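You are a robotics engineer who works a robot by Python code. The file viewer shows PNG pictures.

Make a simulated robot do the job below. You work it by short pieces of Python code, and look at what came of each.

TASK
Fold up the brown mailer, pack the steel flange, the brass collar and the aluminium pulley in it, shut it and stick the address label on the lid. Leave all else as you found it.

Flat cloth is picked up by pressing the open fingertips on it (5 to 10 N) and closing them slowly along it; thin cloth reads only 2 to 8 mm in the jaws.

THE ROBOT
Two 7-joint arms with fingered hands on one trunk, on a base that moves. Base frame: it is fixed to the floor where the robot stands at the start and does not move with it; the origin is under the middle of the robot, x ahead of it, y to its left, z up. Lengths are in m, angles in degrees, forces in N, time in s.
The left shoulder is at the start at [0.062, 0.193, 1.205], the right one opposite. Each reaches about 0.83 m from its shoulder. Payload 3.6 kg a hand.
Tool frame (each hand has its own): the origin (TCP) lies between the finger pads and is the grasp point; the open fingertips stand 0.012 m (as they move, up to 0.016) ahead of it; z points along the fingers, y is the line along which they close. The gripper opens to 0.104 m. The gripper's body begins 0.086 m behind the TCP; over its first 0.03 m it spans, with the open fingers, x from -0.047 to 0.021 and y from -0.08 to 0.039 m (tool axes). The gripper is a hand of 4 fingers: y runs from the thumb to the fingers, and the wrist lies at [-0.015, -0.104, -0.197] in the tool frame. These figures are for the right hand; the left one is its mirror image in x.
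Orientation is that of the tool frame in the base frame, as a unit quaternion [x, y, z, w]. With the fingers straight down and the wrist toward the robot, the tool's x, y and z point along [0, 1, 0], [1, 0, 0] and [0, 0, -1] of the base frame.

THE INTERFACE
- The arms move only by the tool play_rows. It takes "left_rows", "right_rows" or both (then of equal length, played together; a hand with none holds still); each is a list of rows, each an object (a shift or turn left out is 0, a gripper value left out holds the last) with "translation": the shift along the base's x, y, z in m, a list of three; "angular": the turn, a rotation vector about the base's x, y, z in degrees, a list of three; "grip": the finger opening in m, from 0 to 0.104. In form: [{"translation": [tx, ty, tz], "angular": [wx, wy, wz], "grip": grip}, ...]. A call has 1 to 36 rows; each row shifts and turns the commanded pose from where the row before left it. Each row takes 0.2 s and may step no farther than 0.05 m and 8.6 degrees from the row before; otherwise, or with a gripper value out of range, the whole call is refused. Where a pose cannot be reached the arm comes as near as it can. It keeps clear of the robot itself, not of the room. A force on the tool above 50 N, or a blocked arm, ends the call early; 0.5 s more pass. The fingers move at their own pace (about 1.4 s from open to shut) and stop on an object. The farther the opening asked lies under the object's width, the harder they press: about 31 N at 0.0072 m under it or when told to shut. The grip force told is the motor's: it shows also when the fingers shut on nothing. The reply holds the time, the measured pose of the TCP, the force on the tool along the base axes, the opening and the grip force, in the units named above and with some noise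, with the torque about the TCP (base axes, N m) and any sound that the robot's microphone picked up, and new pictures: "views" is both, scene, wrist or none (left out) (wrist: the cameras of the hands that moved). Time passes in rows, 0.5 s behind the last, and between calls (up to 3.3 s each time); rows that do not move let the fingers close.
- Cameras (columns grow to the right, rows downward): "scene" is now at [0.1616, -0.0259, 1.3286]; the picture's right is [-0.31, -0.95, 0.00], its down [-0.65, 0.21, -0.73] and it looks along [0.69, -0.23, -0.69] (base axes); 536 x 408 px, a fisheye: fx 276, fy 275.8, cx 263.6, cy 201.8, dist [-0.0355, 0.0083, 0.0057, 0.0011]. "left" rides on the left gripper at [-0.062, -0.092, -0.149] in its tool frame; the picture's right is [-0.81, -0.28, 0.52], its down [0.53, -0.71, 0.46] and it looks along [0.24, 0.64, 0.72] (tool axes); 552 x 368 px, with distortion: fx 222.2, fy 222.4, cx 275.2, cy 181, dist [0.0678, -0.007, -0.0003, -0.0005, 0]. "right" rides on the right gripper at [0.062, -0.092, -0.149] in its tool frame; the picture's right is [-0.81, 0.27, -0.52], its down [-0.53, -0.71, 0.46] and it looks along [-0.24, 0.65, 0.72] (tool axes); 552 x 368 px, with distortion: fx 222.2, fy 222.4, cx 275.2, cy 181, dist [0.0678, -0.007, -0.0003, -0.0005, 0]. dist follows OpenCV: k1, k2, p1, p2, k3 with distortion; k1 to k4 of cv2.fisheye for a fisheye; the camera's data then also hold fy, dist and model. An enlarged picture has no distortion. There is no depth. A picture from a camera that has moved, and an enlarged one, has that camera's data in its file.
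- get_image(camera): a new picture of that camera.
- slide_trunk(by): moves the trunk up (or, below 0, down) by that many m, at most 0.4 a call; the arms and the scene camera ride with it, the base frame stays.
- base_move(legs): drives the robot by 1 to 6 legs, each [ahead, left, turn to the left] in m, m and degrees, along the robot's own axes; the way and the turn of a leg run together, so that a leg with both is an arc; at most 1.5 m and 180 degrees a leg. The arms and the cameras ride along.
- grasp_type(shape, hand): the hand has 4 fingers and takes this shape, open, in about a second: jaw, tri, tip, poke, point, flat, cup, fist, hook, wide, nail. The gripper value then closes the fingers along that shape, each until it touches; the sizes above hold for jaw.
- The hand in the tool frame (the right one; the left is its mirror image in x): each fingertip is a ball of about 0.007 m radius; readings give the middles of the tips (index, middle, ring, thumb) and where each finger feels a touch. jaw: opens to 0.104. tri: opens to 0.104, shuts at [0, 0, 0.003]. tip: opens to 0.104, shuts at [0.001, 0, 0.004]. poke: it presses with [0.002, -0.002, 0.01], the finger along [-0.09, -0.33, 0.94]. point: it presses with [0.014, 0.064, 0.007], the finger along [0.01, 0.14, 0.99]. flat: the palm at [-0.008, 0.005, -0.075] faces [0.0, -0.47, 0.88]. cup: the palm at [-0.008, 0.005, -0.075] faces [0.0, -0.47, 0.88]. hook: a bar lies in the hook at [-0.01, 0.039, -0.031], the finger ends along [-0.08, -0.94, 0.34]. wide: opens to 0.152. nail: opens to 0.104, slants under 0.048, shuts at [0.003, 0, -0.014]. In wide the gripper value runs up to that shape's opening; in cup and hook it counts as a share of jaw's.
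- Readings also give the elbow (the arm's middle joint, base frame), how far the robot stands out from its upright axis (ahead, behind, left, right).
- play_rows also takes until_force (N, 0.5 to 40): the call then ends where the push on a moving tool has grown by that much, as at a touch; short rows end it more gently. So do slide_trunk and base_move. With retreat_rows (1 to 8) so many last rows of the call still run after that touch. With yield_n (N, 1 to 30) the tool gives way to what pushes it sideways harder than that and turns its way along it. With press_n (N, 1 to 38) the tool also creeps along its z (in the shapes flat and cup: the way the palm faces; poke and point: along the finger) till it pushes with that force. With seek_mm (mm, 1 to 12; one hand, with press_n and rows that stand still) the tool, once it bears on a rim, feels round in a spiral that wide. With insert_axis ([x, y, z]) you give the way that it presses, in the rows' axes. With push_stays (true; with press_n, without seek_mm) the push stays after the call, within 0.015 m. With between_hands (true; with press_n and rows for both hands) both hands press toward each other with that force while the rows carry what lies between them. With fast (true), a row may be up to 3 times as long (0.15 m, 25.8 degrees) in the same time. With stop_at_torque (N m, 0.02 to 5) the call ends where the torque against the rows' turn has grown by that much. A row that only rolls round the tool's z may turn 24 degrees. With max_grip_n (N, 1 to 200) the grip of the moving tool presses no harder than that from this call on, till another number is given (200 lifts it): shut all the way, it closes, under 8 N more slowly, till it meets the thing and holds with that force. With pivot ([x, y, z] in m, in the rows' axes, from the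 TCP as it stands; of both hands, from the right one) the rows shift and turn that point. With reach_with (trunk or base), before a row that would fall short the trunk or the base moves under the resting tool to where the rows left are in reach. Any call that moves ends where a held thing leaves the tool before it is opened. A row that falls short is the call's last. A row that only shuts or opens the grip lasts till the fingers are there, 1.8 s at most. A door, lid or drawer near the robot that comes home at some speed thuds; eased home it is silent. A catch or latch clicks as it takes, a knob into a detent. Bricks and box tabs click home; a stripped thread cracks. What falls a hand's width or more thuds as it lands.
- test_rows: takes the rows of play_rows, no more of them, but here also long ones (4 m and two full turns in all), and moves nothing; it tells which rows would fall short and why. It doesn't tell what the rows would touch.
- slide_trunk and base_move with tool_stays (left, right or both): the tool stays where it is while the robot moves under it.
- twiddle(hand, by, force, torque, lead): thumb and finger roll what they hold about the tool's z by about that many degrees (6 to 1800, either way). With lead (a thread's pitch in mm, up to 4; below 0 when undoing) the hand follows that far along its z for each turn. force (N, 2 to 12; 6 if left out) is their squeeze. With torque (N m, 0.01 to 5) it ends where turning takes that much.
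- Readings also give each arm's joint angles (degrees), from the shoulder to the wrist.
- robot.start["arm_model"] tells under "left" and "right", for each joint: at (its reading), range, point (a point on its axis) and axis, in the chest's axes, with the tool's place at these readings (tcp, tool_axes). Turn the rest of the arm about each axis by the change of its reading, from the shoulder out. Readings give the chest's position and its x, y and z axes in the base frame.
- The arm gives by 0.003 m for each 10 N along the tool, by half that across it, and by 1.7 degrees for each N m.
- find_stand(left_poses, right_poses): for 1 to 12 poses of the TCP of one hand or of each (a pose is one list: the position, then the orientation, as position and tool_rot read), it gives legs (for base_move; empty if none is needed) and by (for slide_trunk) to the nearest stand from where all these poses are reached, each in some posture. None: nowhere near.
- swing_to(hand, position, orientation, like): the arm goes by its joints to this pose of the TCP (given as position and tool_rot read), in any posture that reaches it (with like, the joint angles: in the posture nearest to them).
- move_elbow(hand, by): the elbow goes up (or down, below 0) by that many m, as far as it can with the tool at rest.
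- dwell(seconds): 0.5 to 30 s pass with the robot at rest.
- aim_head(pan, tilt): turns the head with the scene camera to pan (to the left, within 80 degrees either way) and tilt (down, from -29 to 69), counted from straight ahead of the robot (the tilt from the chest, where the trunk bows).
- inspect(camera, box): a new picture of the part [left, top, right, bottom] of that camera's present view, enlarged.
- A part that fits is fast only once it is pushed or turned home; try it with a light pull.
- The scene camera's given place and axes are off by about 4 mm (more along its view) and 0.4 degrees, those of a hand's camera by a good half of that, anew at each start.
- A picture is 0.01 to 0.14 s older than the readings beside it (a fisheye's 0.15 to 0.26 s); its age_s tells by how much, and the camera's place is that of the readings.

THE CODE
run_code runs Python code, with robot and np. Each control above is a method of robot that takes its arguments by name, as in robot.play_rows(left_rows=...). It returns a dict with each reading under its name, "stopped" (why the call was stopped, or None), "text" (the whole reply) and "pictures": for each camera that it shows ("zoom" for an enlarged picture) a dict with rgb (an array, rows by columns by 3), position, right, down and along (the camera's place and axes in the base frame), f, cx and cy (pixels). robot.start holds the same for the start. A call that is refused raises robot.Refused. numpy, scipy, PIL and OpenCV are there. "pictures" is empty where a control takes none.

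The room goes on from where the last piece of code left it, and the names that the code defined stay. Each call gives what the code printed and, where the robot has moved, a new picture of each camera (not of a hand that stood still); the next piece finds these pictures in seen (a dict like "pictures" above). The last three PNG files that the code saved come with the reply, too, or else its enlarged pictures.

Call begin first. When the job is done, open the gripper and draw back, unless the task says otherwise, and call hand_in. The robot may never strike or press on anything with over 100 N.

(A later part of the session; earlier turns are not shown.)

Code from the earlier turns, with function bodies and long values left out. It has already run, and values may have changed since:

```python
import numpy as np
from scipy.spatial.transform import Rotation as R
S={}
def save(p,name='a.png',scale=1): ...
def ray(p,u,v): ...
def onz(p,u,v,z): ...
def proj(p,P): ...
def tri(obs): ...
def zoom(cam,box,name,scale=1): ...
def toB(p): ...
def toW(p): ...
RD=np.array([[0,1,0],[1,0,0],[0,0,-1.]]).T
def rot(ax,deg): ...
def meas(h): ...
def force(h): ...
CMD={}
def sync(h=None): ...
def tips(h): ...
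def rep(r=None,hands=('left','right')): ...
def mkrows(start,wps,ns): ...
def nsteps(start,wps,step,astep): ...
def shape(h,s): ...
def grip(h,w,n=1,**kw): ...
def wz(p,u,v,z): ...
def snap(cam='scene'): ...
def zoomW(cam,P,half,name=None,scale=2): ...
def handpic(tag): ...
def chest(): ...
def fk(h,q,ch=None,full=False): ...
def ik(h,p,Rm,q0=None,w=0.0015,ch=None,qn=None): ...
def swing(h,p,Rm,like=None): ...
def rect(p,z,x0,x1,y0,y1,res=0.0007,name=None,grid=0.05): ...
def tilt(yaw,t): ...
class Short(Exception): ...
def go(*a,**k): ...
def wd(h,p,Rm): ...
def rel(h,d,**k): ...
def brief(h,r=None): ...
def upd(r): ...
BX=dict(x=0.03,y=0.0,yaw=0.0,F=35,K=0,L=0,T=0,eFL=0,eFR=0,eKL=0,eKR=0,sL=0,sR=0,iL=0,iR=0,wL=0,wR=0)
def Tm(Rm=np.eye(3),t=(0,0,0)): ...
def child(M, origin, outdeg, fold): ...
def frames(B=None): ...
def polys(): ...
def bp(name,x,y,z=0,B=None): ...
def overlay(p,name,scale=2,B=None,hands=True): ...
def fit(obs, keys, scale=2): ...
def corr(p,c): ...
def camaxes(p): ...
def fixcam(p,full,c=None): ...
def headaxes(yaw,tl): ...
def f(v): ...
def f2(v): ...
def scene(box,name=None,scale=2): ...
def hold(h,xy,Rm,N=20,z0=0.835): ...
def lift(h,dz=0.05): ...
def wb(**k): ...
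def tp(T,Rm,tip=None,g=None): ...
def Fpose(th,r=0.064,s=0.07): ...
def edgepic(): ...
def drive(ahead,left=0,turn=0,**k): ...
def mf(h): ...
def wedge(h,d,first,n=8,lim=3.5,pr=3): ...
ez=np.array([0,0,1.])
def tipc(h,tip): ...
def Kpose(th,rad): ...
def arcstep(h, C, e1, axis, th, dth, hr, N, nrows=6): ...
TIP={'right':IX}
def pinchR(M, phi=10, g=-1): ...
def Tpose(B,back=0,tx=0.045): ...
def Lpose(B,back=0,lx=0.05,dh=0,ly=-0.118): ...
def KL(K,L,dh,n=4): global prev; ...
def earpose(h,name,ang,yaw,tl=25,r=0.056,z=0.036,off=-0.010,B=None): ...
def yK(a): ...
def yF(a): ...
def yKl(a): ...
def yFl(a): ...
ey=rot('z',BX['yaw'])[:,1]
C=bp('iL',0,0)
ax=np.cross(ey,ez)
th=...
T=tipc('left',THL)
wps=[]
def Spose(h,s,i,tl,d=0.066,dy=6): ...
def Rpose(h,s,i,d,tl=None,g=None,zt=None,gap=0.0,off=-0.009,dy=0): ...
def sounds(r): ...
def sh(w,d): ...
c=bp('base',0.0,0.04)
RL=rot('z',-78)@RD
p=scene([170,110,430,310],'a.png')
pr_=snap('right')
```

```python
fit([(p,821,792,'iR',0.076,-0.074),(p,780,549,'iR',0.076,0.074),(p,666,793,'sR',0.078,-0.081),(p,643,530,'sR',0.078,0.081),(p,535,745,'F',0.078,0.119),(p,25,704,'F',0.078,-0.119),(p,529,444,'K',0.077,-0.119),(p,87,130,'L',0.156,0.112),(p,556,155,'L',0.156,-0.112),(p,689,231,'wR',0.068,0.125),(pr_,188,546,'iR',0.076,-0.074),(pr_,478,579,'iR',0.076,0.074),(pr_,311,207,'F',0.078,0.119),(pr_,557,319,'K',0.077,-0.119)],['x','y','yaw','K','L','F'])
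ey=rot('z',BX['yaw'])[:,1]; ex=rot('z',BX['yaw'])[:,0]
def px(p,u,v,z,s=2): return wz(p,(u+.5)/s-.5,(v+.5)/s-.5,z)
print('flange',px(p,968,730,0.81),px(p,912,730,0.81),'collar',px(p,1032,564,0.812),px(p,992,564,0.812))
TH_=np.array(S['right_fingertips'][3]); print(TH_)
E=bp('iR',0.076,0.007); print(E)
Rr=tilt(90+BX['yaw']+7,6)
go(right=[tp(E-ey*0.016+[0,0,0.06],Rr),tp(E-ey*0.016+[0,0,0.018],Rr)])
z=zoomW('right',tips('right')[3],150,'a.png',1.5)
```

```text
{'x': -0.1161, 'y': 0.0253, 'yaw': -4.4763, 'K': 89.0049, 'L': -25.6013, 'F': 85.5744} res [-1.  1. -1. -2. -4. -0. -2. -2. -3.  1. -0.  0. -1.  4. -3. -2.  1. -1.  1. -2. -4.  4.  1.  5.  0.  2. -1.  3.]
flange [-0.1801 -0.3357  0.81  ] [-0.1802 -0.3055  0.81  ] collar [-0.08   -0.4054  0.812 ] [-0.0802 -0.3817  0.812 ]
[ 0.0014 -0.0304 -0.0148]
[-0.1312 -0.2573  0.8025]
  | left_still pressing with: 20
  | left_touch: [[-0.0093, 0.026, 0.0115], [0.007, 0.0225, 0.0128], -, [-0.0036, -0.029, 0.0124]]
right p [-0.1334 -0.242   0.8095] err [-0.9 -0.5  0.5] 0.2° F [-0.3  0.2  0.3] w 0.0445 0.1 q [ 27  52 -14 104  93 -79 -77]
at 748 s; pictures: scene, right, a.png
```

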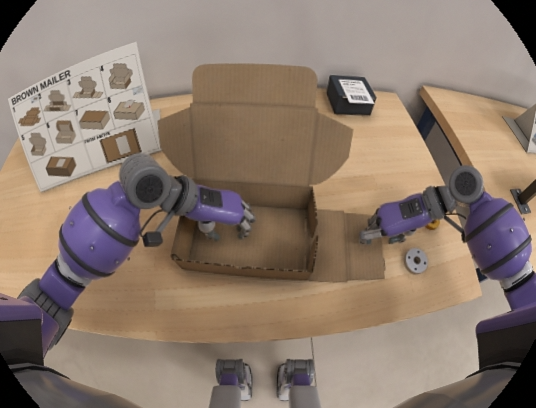

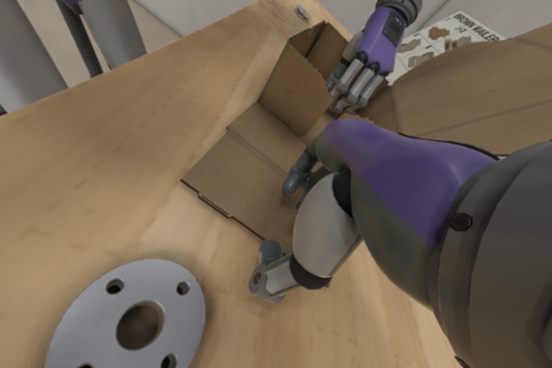

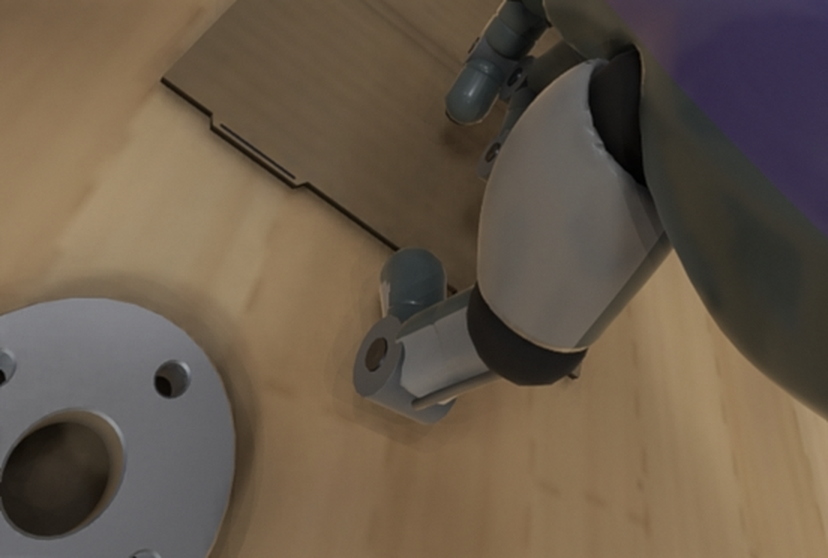

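```python
rel('right',[0,0,-0.02],step=0.0015,until_force=2,quiet=True)
wedge('right',ey,0.003,lim=3.5)
TIP['right']=TH_
C=bp('iR',0,0.007); ax=np.cross(-ey,ez); th=0
for dth in (3,6,8,8,8,8,8,6):
    th=arcstep('right',C,-ey,ax,th,dth,0.1,3.5,nrows=4)
    if not S.get('right_touch'): break
T=tipc('right',TH_); wps=[]
for a in (-7,-14,-21,-26):
    Q=R.from_rotvec(ax*np.radians(a)).as_matrix(); wps.append(tp(C+Q@(T-C),CMD['right'][1]))
go(right=wps,step=0.006,quiet=True); brief('right')
rel('right',-ey*0.03+[0,0,0.0],step=0.01,quiet=True)
p=scene([250,130,430,310],'a.png'); pr_=snap('right'); save(pr_,'b.png',2)
```

```text
STOPPED: stopped in row 13 (right hand): the force on the tool changed by as much as was asked; the commanded pose now lies on the row's line, as far along as the tool got
  | left_still pressing with: 20
  | left_touch: [[-0.0102, 0.0258, 0.0122], -, -, [-0.0039, -0.0289, 0.0121]]
  | stopped in row 13 (right hand): the force on the tool changed by as much as was asked; the commanded pose now lies on the row's line, as far along as the tool got
right p [-0.1336 -0.2434  0.7966] err [0. 0. 0.] 0.0° F [-0.1 -0.6  1.1] w 0.0445 0.2 q [ 27  51 -14 102  92 -78 -79]
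right tips [[-0.1346, -0.2126, 0.8127], [-0.1328, -0.2721, 0.8071]] F [-0.1 -1.   3.1] touch [None, None, None, [-0.0033, -0.0329, -0.0067]]
right tips [[-0.134, -0.2107, 0.8134], [-0.1315, -0.2691, 0.8088]] F [-0.2 -0.2  2.2] touch [None, None, None, [-0.0028, -0.0318, -0.0082]]
right tips [[-0.1334, -0.2085, 0.8143], [-0.1315, -0.2675, 0.8084]] F [ 0.5 -0.1  3.2] touch [None, None, None, [-0.0025, -0.0331, -0.0063]]
right tips [[-0.1338, -0.2072, 0.8136], [-0.1325, -0.2667, 0.8081]] F [ 0.6 -0.8  2.7] touch [None, None, None, [-0.0021, -0.0333, -0.0075]]
STOPPED: stopped in row 2 (left hand): the held thing left the tool; the commanded pose is now the measured one
  | left_still pressing with: 20
  | left_touch: [[-0.0102, 0.0225, 0.0108], [0.0066, 0.0206, 0.0108], -, [-0.0042, -0.0208, 0.0102]]
  | stopped in row 2 (left hand): the held thing left the tool; the commanded pose is now the measured one
right p [-0.132  -0.2344  0.7965] err [0. 0. 0.] 0.0° F [-0.2 -0.   0.2] w 0.0445 0.0 q [ 28  50 -16 103  90 -78 -77]
Traceback (most recent call last):
  File "code76", line 3, in <module>
    wedge('right',ey,0.003,lim=3.5)
    ~~~~~^^^^^^^^^^^^^^^^^^^^^^^^^^
  File "code38", line 7, in wedge
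    rel(h,d*0.002,step=0.002,press_n=pr,hold=3,quiet=True); brief(h)
    ~~~^^^^^^^^^^^^^^^^^^^^^^^^^^^^^^^^^^^^^^^^^^^^^^^^^^^
  File "code16", line 2, in rel
    def rel(h,d,**k): return go(**{h:(CMD[h][0]+np.array(d,float),CMD[h][1])},**k)
                             ~~^^^^^^^^^^^^^^^^^^^^^^^^^^^^^^^^^^^^^^^^^^^^^^^^^^^
  File "code14", line 10, in go
    if r.get('stopped') and 'until_force' not in k and not k.get('test'): raise Short(r['stopped'])
                                                                          ^^^^^^^^^^^^^^^^^^^^^^^^^
Short: stopped in row 2 (left hand): the held thing left the tool; the commanded pose is now the measured one
at 757 s; pictures: scene, right, left
```

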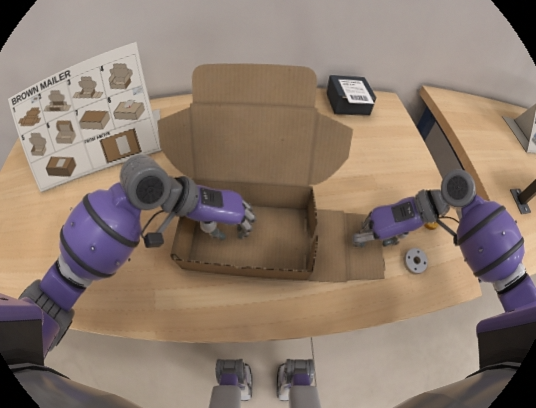

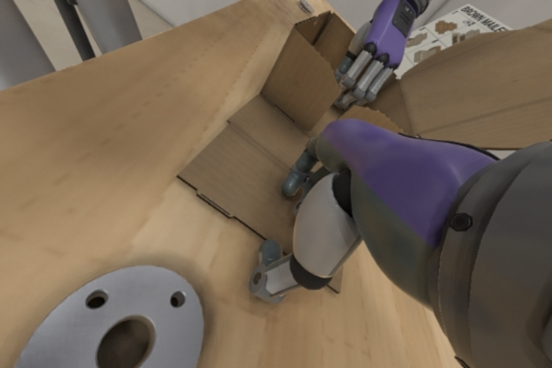

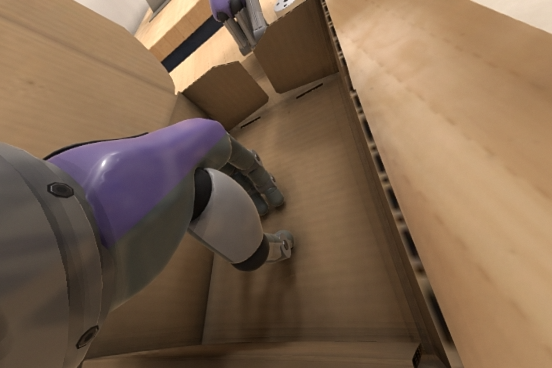

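```python
sync(); print(force('left'))
wedge('right',ey,0.001,lim=3.5)
TIP['right']=TH_
C=bp('iR',0,0.007); ax=np.cross(-ey,ez); th=0
for dth in (3,6,8,8,8,8,8,6):
    th=arcstep('right',C,-ey,ax,th,dth,0.1,3.5,nrows=4)
    if not S.get('right_touch'): break
T=tipc('right',TH_); wps=[]
for a in (-7,-14,-21,-26):
    Q=R.from_rotvec(ax*np.radians(a)).as_matrix(); wps.append(tp(C+Q@(T-C),CMD['right'][1]))
go(right=wps,step=0.006,quiet=True); brief('right')
rel('right',-ey*0.03+[0,0,0.0],step=0.01,quiet=True)
p=scene([250,130,430,310],'a.png'); pr_=snap('right'); save(pr_,'b.png',2)
```

```text
[-0.79   -1.9738 22.3   ]
right tips [[-0.1337, -0.2072, 0.8135], [-0.1314, -0.2663, 0.8085]] F [-1.  -0.8  3.8] touch [None, None, None, [-0.003, -0.033, -0.0073]]
right tips [[-0.1337, -0.2028, 0.8134], [-0.1313, -0.2619, 0.8084]] F [-0.1 -1.2  2.5] touch [None, None, None, [-0.002, -0.0331, -0.0071]]
right tips [[-0.1322, -0.2022, 0.8137], [-0.1299, -0.2613, 0.8087]] F [-0.3 -3.2  3. ] touch [None, None, None, [-0.0009, -0.029, -0.0075]]
right tips [[-0.1322, -0.2019, 0.8134], [-0.1298, -0.261, 0.8086]] F [ 0.2 -7.6  2.7] touch [None, None, None, [-0.0006, -0.0272, -0.0082]]
3 r 0.0810 ang 5.9 Fr 4.1 Ft -0.3 [None, None, None, [0.0002, -0.0238, -0.0085]]
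9 r 0.0805 ang 12.1 Fr 3.2 Ft -0.3 [None, None, None, [0.0012, -0.0253, -0.0087]]
17 r 0.0813 ang 20.7 Fr 5.5 Ft -0.9 [None, None, None, [0.0025, -0.025, -0.0084]]
25 r 0.0840 ang 28.5 Fr 4.1 Ft -1.0 [None, None, None, [0.0016, -0.0229, -0.0121]]
33 r 0.0854 ang 35.6 Fr 4.5 Ft -1.2 [None, None, None, [0.0017, -0.025, -0.0094]]
41 r 0.0873 ang 43.6 Fr 4.0 Ft -1.9 [None, None, None, [-0.0002, -0.0249, -0.0091]]
49 r 0.0884 ang 51.7 Fr 3.7 Ft -2.1 [None, None, None, [-0.0025, -0.0243, -0.0075]]
55 r 0.0871 ang 57.3 Fr 3.1 Ft -1.7 [None, None, None, [-0.0004, -0.0258, -0.0069]]
right tips [[-0.1325, -0.1959, 0.8473], [-0.13, -0.2551, 0.8472]] F [-0.4 -0.1  0.1] touch None
at 778 s; pictures: scene, right, left, a.png, b.png
```

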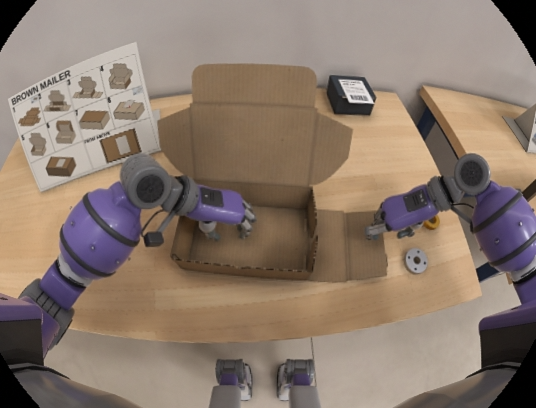

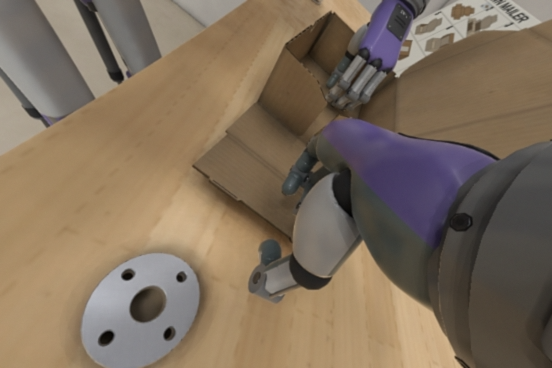

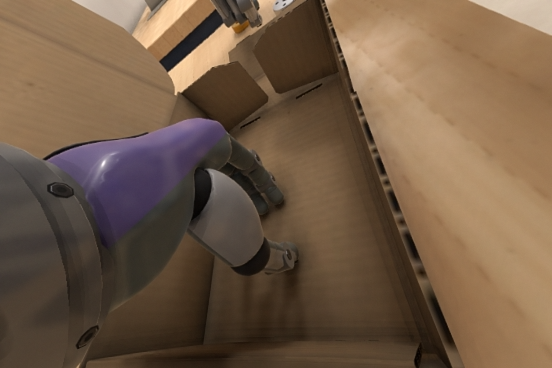

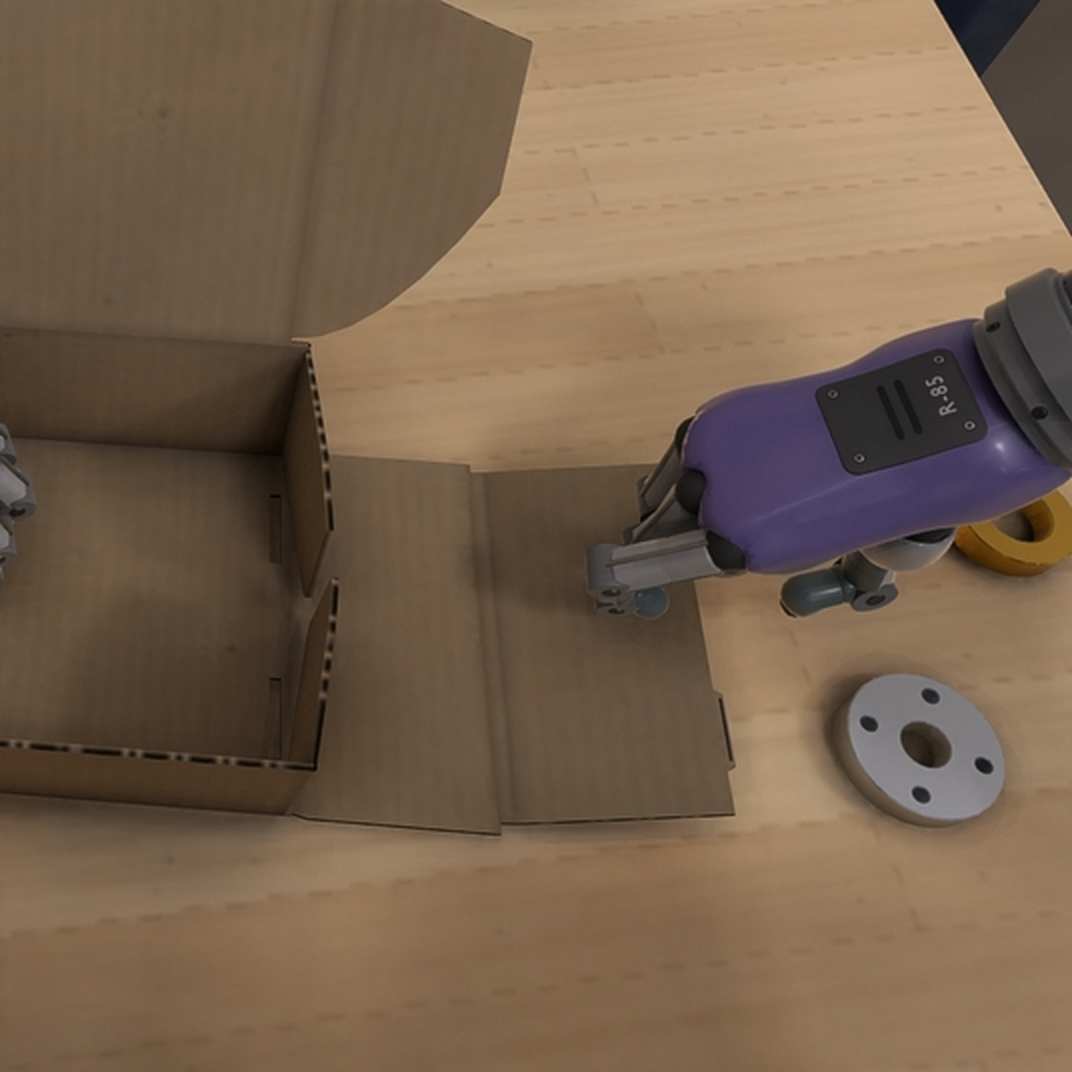

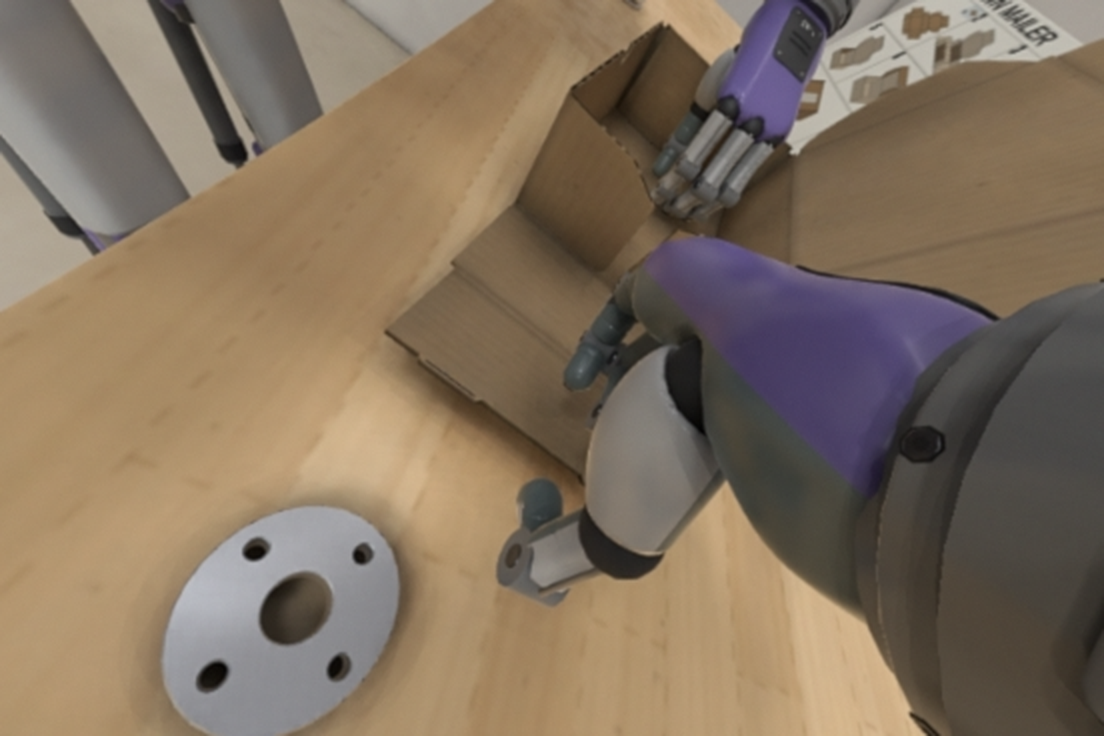

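```python
BX.update(sR=0,iR=15)
fit([(p,734,815,'iR',0.076,-0.074),(p,500,834,'sR',0.078,-0.081),(p,470,464,'sR',0.078,0.081),(p,316,768,'F',0.078,0.119),(p,309,343,'K',0.077,-0.119),(pr_,386,331,'iR',0.076,-0.074),(pr_,451,264,'sR',0.078,-0.081),(pr_,571,90,'F',0.078,0.119)],['x','y','sR','iR'])
E=bp('iR',0.076,0.0); print(E)
Rr=tilt(90+BX['yaw']-2,16)
go(right=[tp([E[0]+0.004,E[1]-0.02,0.835],Rr),tp([E[0]+0.004,E[1]-0.014,0.814],Rr)],quiet=True)
rel('right',[0,0,-0.003],step=0.0015,until_force=2,quiet=True); brief('right')
rel('right',ey*0.024,step=0.004,hold=2,quiet=True); brief('right')
z=zoomW('right',tips('right')[3],100,'c.png',1.5)
```

```text
{'x': -0.1159, 'y': 0.0242, 'sR': -1.212, 'iR': 21.7998} res [ 2. -2. -2. -0. -3. -2. -0. -1.  1.  5. -2. -0. -1.  2.  1. -0.]
[-0.1376 -0.253   0.8288]
right tips [[-0.1276, -0.2099, 0.8273], [-0.1342, -0.2666, 0.8118]] F [ 0.2  0.1 -0.7] touch None
right tips [[-0.1248, -0.1845, 0.8277], [-0.1315, -0.2412, 0.8122]] F [ 0.1 -0.4 -0.1] touch None
at 782 s; pictures: scene, right, c.png
```

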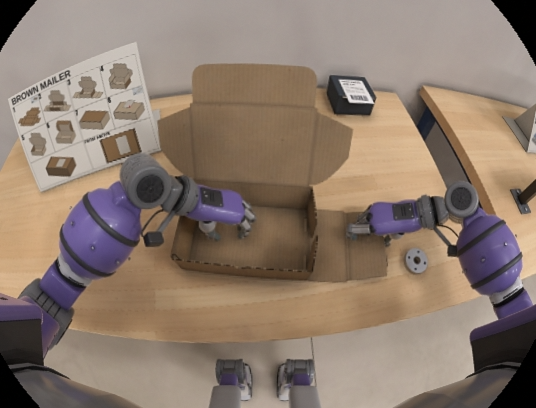

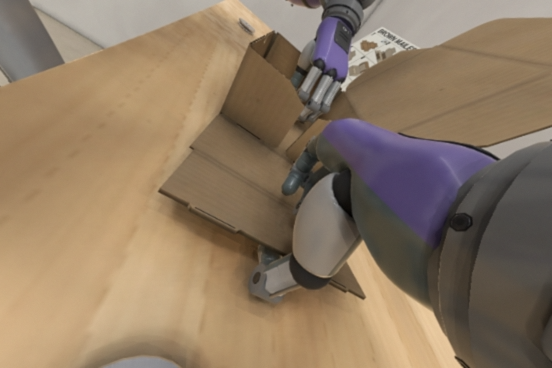

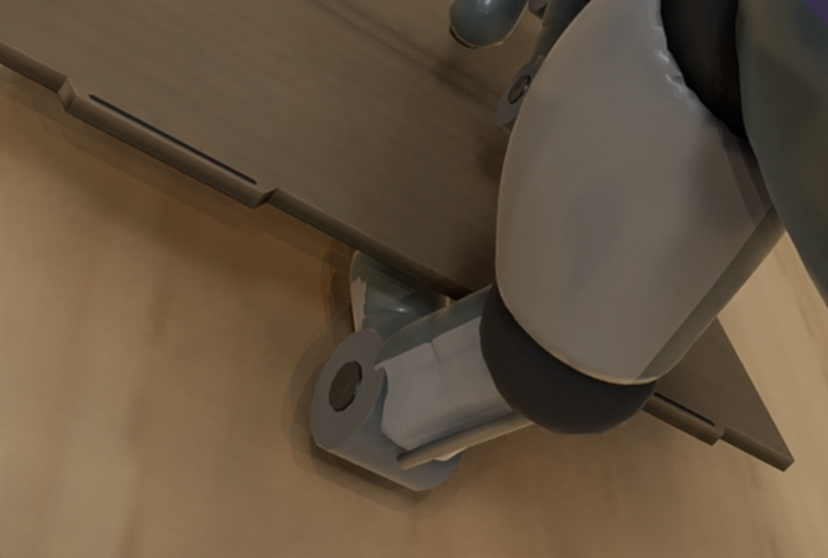

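```python
prev=np.array([0,20,16.])
for s_,i_,tl in [(12,30,16),(38,32,20),(62,32,24),(83,33,26),(90,46,26),(90,60,22)]:
    go(right=[Spose('right',*v,d=0.064) for v in np.linspace(prev,[s_,i_,tl],6)[1:]],hold=2,quiet=True); prev=np.array([s_,i_,tl]); print(s_,i_); brief('right')
p=scene([210,110,410,290]); overlay(p,'a.png',B=wb(sR=90,iR=60,eKR=90,eFR=90))
z=zoomW('left',bp('base',0,-0.122,0.05),110,'b.png',1.8)
```

```text
12 30
right tips [[-0.1255, -0.177, 0.872], [-0.136, -0.2331, 0.8562]] F [-0.2  0.1 -0.7] touch [None, None, None, [0.0012, -0.0237, -0.0188]]
38 32
right tips [[-0.1227, -0.1369, 0.932], [-0.1333, -0.1917, 0.9124]] F [ 0.2 -0.7 -0.4] touch [None, None, None, [0.0014, -0.0231, -0.0151]]
62 32
right tips [[-0.1173, -0.085, 0.9663], [-0.129, -0.1385, 0.9427]] F [ 0.1 -1.   0.1] touch [None, None, None, [-0.0023, -0.0247, -0.0059]]
83 33
right tips [[-0.1155, -0.0331, 0.9739], [-0.1249, -0.0862, 0.9493]] F [-0.2 -0.9  0.4] touch [None, None, None, [-0.0025, -0.0238, -0.0074]]
90 46
right tips [[-0.1117, -0.0038, 0.9637], [-0.121, -0.0568, 0.9391]] F [ 0.5 -0.8  0.5] touch [None, None, None, [-0.0013, -0.0252, -0.0059]]
90 60
right tips [[-0.1115, 0.0118, 0.9509], [-0.1226, -0.0415, 0.9299]] F [-0.1 -1.   1. ] touch [None, None, None, [-0.002, -0.0235, -0.0075]]
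at 792 s; pictures: scene, right, a.png, b.png
```

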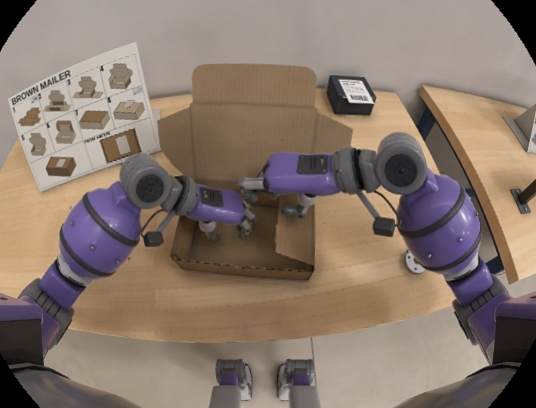

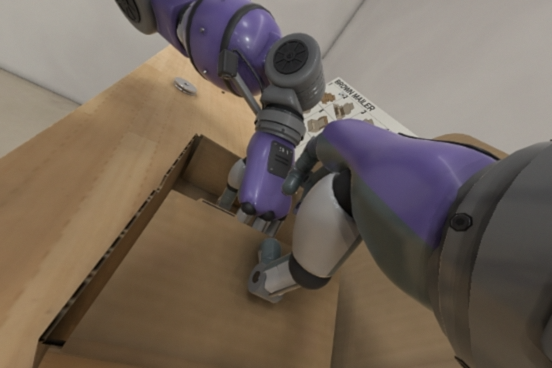

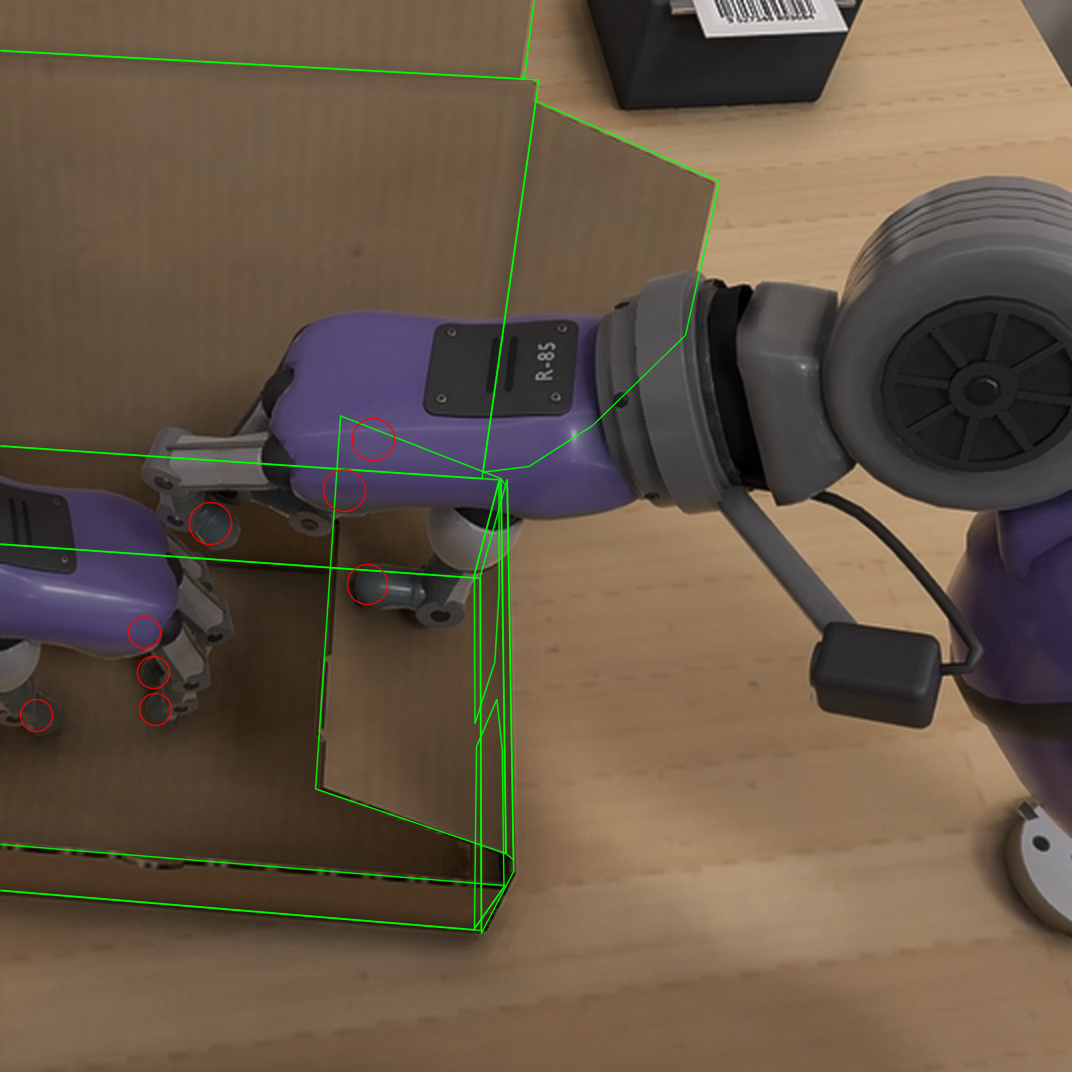

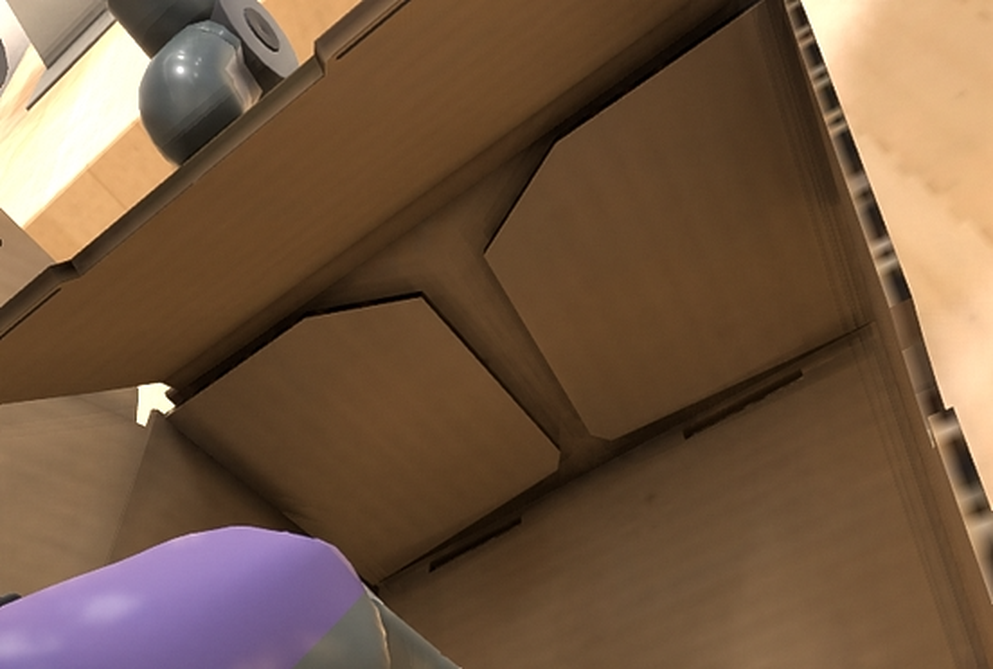

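```python
go(right=[Spose('right',*v,d=0.064) for v in [(90,45,24),(85,33,26),(72,28,26),(58,25,26),(48,20,26)]],quiet=True); brief('right')
rel('right',-ey*0.065,quiet=True)
shape('right','jaw'); grip('right',0.095)
go(right=[Rpose('right',45,22,.058,30,.095)[:2]],quiet=True); brief('right')
go(right=[Rpose('right',s_,i_,.06,30,.095)[:2] for s_,i_ in [(55,28),(65,34),(75,40),(85,45),(90,52)]],hold=2,quiet=True); brief('right')
go(right=[Rpose('right',90,i_,.06,30,g_) for i_,g_ in [(60,.088),(68,.081),(76,.075)]],step=0.005,hold=2,quiet=True); brief('right')
for seg in ([(88,.06,.056),(102,.06,.051)],[(113,.059,.048),(124,.058,.044)],[(134,.057,.040),(144,.056,.037)]):
    r=go(right=[sh(Rpose('right',90,i_,d_,zt=zt),-ey*0.0015) for i_,d_,zt in seg],step=0.004,astep=3,hold=2,quiet=True); print(seg[-1],S['right_grip_width'],S['right_grip_force'],sounds(r)); brief('right')
z=zoomW('left',bp('base',0,-0.122,0.04),110,'b.png',1.8)
```

```text
right tips [[-0.1227, -0.1311, 0.9483], [-0.1329, -0.1824, 0.9236]] F [ 0.3  0.3 -0.2] touch None
right jaw [[0.0054, 0.0587, 0.0022], [-0.0106, 0.0529, 0.0036], [-0.0276, 0.0504, 0.0018], [0.0013, -0.0579, 0.0028]] None
right tips [[-0.1469, -0.1845, 0.9109], [-0.148, -0.2793, 0.8572]] F [ 0.8 -0.3 -0.4] touch None
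right tips [[-0.1366, -0.0511, 0.9291], [-0.138, -0.1458, 0.8761]] F [ 0.1 -1.   0.4] touch [None, [-0.0066, 0.0561, 0.0119], None, None]
right tips [[-0.1345, -0.035, 0.909], [-0.1355, -0.1132, 0.8644]] F [-0.1 -1.4  1.6] touch [None, [-0.0087, 0.0441, 0.0123], None, None]
(102, 0.06, 0.051) 0.0692 0.1 []
right tips [[-0.1345, -0.0301, 0.8796], [-0.1353, -0.1067, 0.8536]] F [-0.1 -0.   1.8] touch [[0.0059, 0.0367, 0.0098], [-0.0106, 0.0405, 0.012], None, None]
(124, 0.058, 0.044) 0.0473 2.0 []
right tips [[-0.1362, -0.0412, 0.8558], [-0.1351, -0.1027, 0.8472]] F [-0.2 -0.5  1.1] touch [[0.006, 0.0267, 0.0084], [-0.0125, 0.0291, 0.0099], [-0.0272, 0.0229, 0.0057], [-0.0005, -0.024, 0.0038]]
(144, 0.056, 0.037) 0.0375 1.4 []
right tips [[-0.1362, -0.0514, 0.8408], [-0.1345, -0.1025, 0.8391]] F [0.  0.2 2.4] touch [[0.006, 0.022, 0.0073], [-0.0108, 0.0211, 0.0064], [-0.0272, 0.0204, 0.004], [0.0002, -0.0167, 0.0034]]
at 809 s; pictures: scene, right, b.png
```

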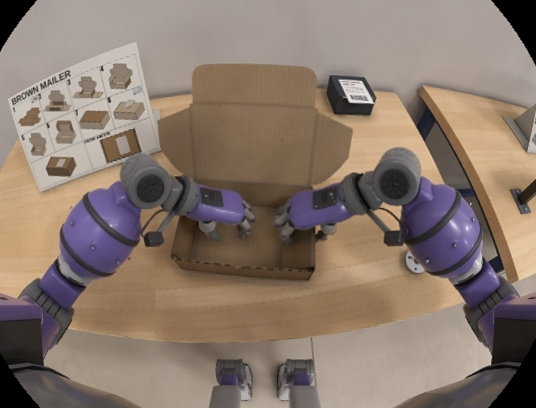

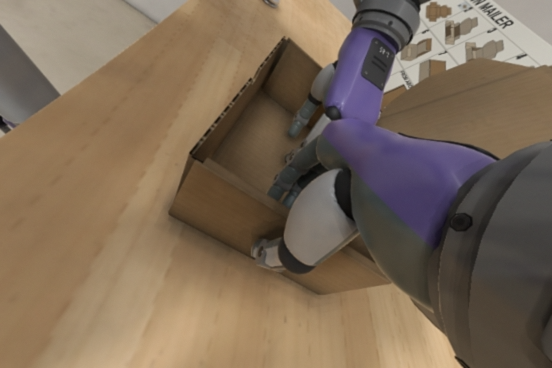

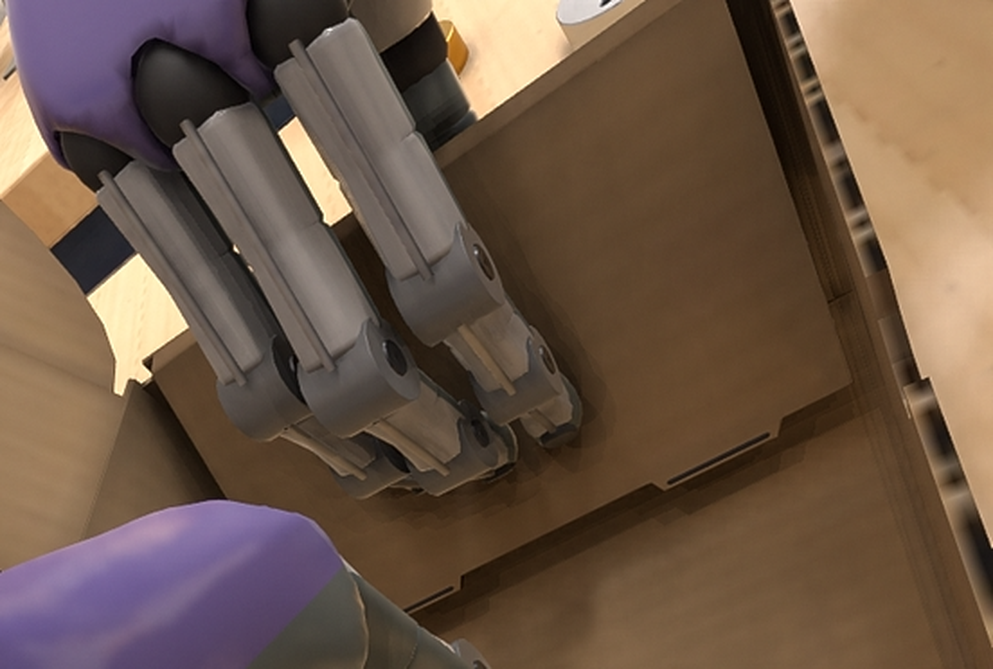

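```python
heard=[]
for seg in ([(152,.055,.036),(160,.054,.034)],[(167,.053,.032),(174,.052,.030)],[(180,.051,.030)]):
    r=go(right=[sh(Rpose('right',90,i_,d_,zt=zt),-ey*0.001) for i_,d_,zt in seg],step=0.003,astep=3,hold=2,quiet=True); heard+=sounds(r); print(seg[-1],S['right_grip_width'],S['right_grip_force'],sounds(r)); brief('right')
    if ' '.join(heard).count('click')>=2: break
z=zoomW('left',bp('base',0,-0.122,0.04),110,'b.png',1.8)
```

```text
(160, 0.054, 0.034) 0.027 4.3 []
right tips [[-0.135, -0.0655, 0.8315], [-0.1335, -0.1016, 0.8367]] F [-1.  -1.1  1.6] touch [[0.0066, 0.0149, 0.006], [-0.0109, 0.0145, 0.0055], None, [-0.0002, -0.0112, 0.0024]]
(174, 0.052, 0.03) 0.0232 25.9 []
right tips [[-0.1377, -0.069, 0.8304], [-0.1349, -0.1009, 0.8357]] F [-0.5  4.1  7.8] touch [[0.0063, 0.015, 0.0047], [-0.0121, 0.0161, 0.007], [-0.0289, 0.0142, 0.0016], [-0.0003, -0.0084, 0.0012]]
(180, 0.051, 0.03) 0.0147 16.8 []
right tips [[-0.1368, -0.082, 0.8312], [-0.1333, -0.1006, 0.8366]] F [-1.9 -0.8  4.9] touch [[0.0051, 0.0086, 0.0027], [-0.0112, 0.0077, 0.0024], [-0.0273, 0.0069, 0.0003], [0.0, -0.0019, 0.0002]]
at 814 s; pictures: scene, right, b.png
```

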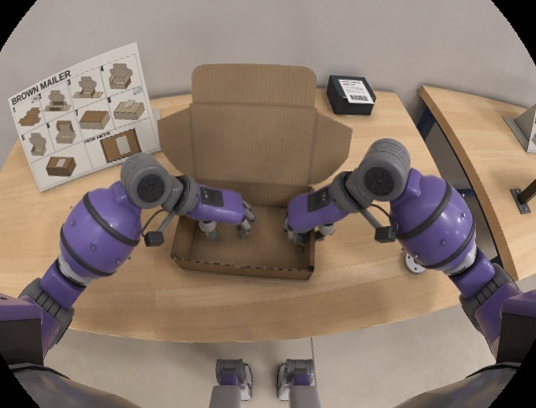

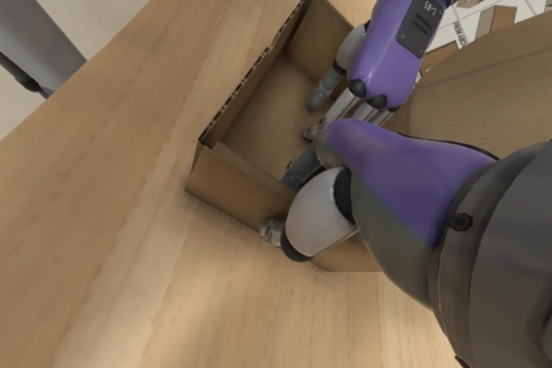

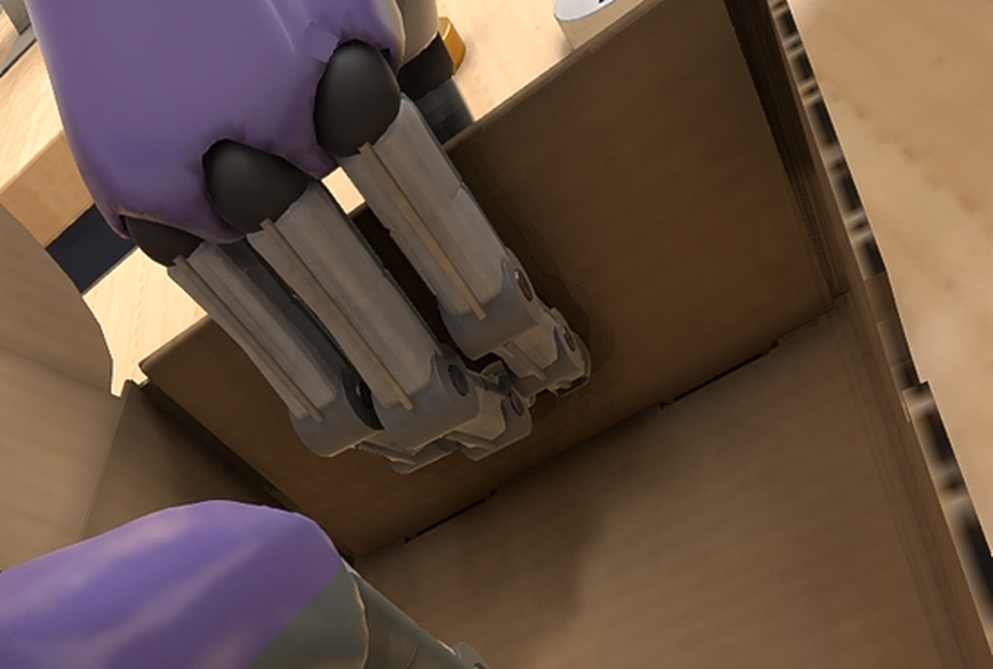

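```python
print(r['text'])
z=zoomW('left',bp('base',-0.04,-0.116,0.0),35,'a.png',1.8)
z=zoomW('right',bp('base',-0.07,-0.12,0.06),60,'b.png',1.8)
p=scene([280,230,340,290],'c.png')
```

```text
t: 813.5
left_position: [0.8652, 0.0572, 0.814]
left_tool_rot: [0.991, -0.13, 0.001, -0.001]
left_contact_force: [-1.6, 0.2, 20.9]
left_mean force: [-0.73, 0.79, 19.81]
left_still pressing with: 20
left_torque: [0.29, 0.02, -0.01]
left_grip_width: 0.0352
left_grip_force: 0.0
left_shape: jaw
left_fingertips: [[-0.0061, 0.0238, 0.0042], [0.0101, 0.0238, 0.0042], [0.0274, 0.0247, -0.0007], [0.0006, -0.0263, 0.0031]]
left_touch: [[-0.0103, 0.0252, 0.0114], [0.0068, 0.022, 0.012], -, [-0.0044, -0.0293, 0.0121]]
left_joint angles: [39.8, 35.6, -33.9, 116.2, 60.1, -74.3, -34.9]
left_elbow: [0.7916, 0.4166, 0.956]
right_position: [0.7743, -0.0763, 0.8359]
right_tool_rot: [0.273, 0.959, -0.074, -0.019]
right_contact_force: [-1.7, -0.7, 4.5]
right_mean force: [-2.11, 0.14, 4.91]
right_torque: [0.08, 0.0, 0.0]
right_grip_width: 0.0147
right_grip_force: 16.8
right_shape: jaw
right_fingertips: [[0.0052, 0.0119, 0.0029], [-0.0111, 0.0129, 0.0021], [-0.0262, 0.0126, -0.0005], [0.0001, -0.0069, 0.0004]]
right_touch: [[0.0051, 0.0086, 0.0027], [-0.0112, 0.0077, 0.0024], [-0.0273, 0.0069, 0.0003], [0.0, -0.0019, 0.0002]]
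right_joint angles: [45.6, 36.4, -38.4, 121.0, 59.4, -85.5, -32.0]
right_elbow: [0.4861, -0.2415, 0.9707]
right joints allow a turn about the tool's z of: [140.0, -190.0]
trunk travel left (down, up): [-0.437, 0.099]
robot x, y, heading: [0.4918, 0.1606, -26.9]
stands out: [0.43, 0.26, 0.436, 0.439]
chest position: [0.5317, 0.1427, 1.2149]
chest axes: [[0.811, -0.4102, -0.4172], [0.4514, 0.8923, 0.0002], [0.3722, -0.1885, 0.9088]]
head pan, tilt: [-0.1, 58.1]
at 814 s; pictures: a.png, b.png, c.png
```

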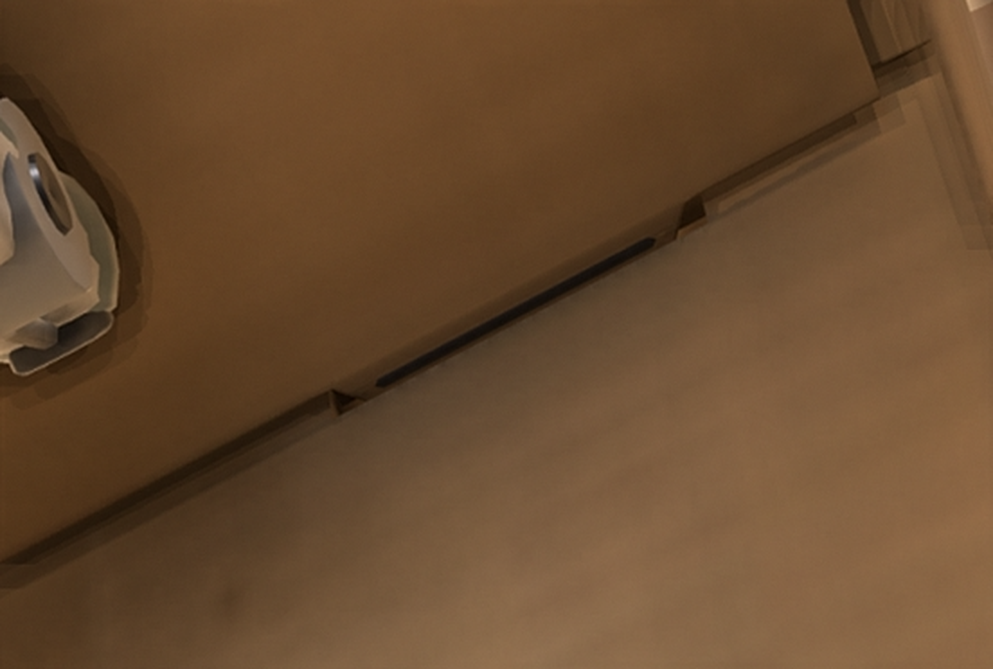

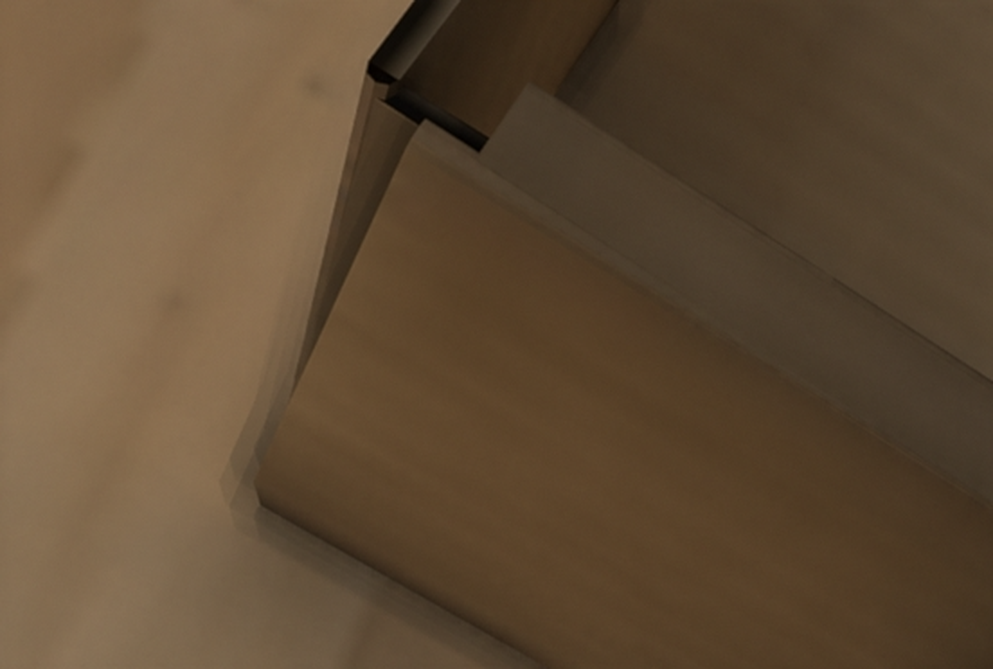

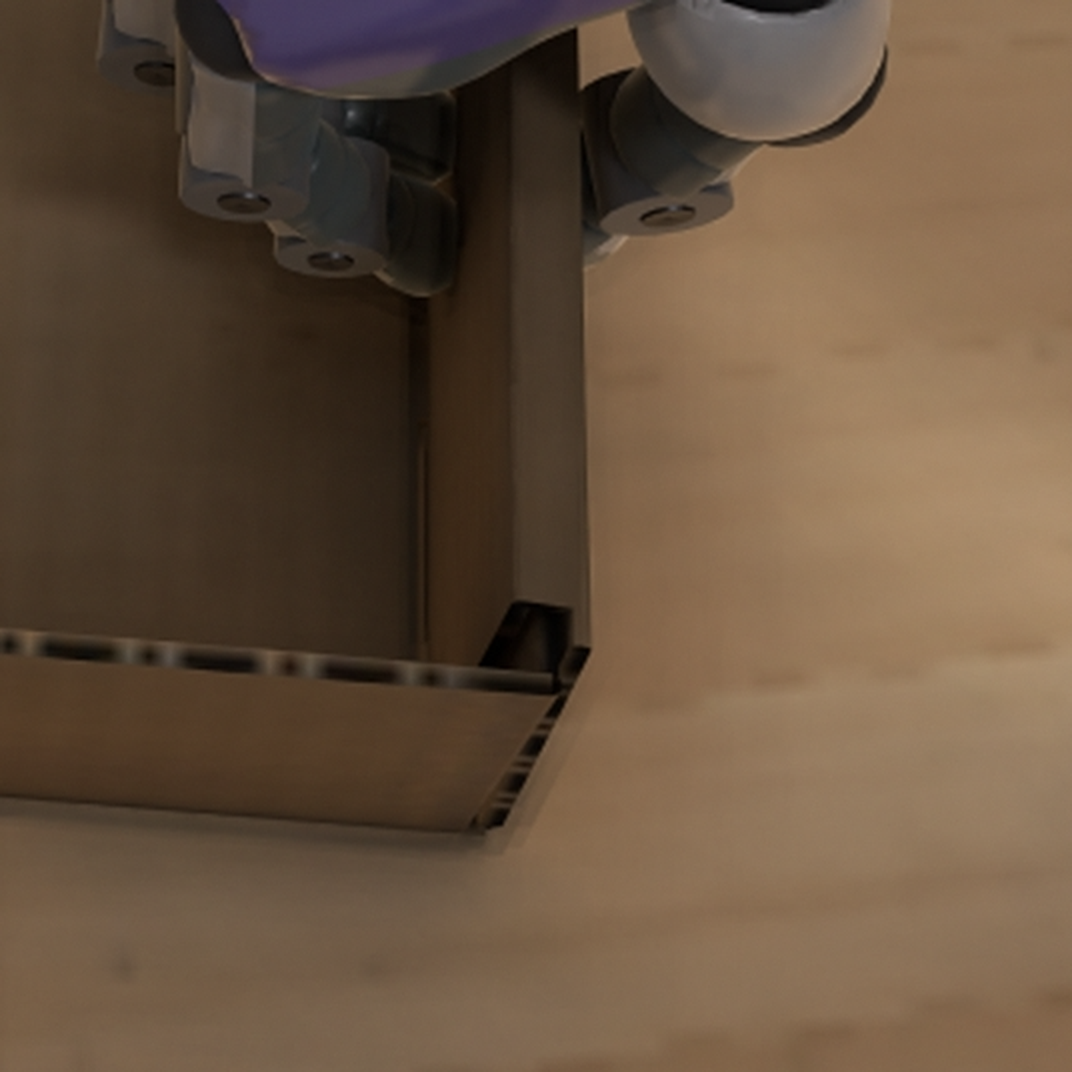

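```python
for k in range(3):
    r=rel('right',[0,0,-0.002],step=0.001,hold=2,quiet=True); print(S['right_grip_width'],S['right_grip_force'],sounds(r)); brief('right')
    if sounds(r): break
z=zoomW('left',bp('base',-0.04,-0.116,0.0),35,'a.png',1.8)
```

```text
0.0135 10.4 ['heard: click, click, click, click']
right tips [[-0.1378, -0.0795, 0.8299], [-0.1337, -0.0991, 0.8329]] F [-0.5 -0.1  8.4] touch [[0.0064, 0.0058, 0.0038], [-0.0112, 0.0067, 0.0025], [-0.0282, 0.0063, -0.0005], [-0.0002, -0.003, 0.0012]]
at 815 s; pictures: scene, a.png
```

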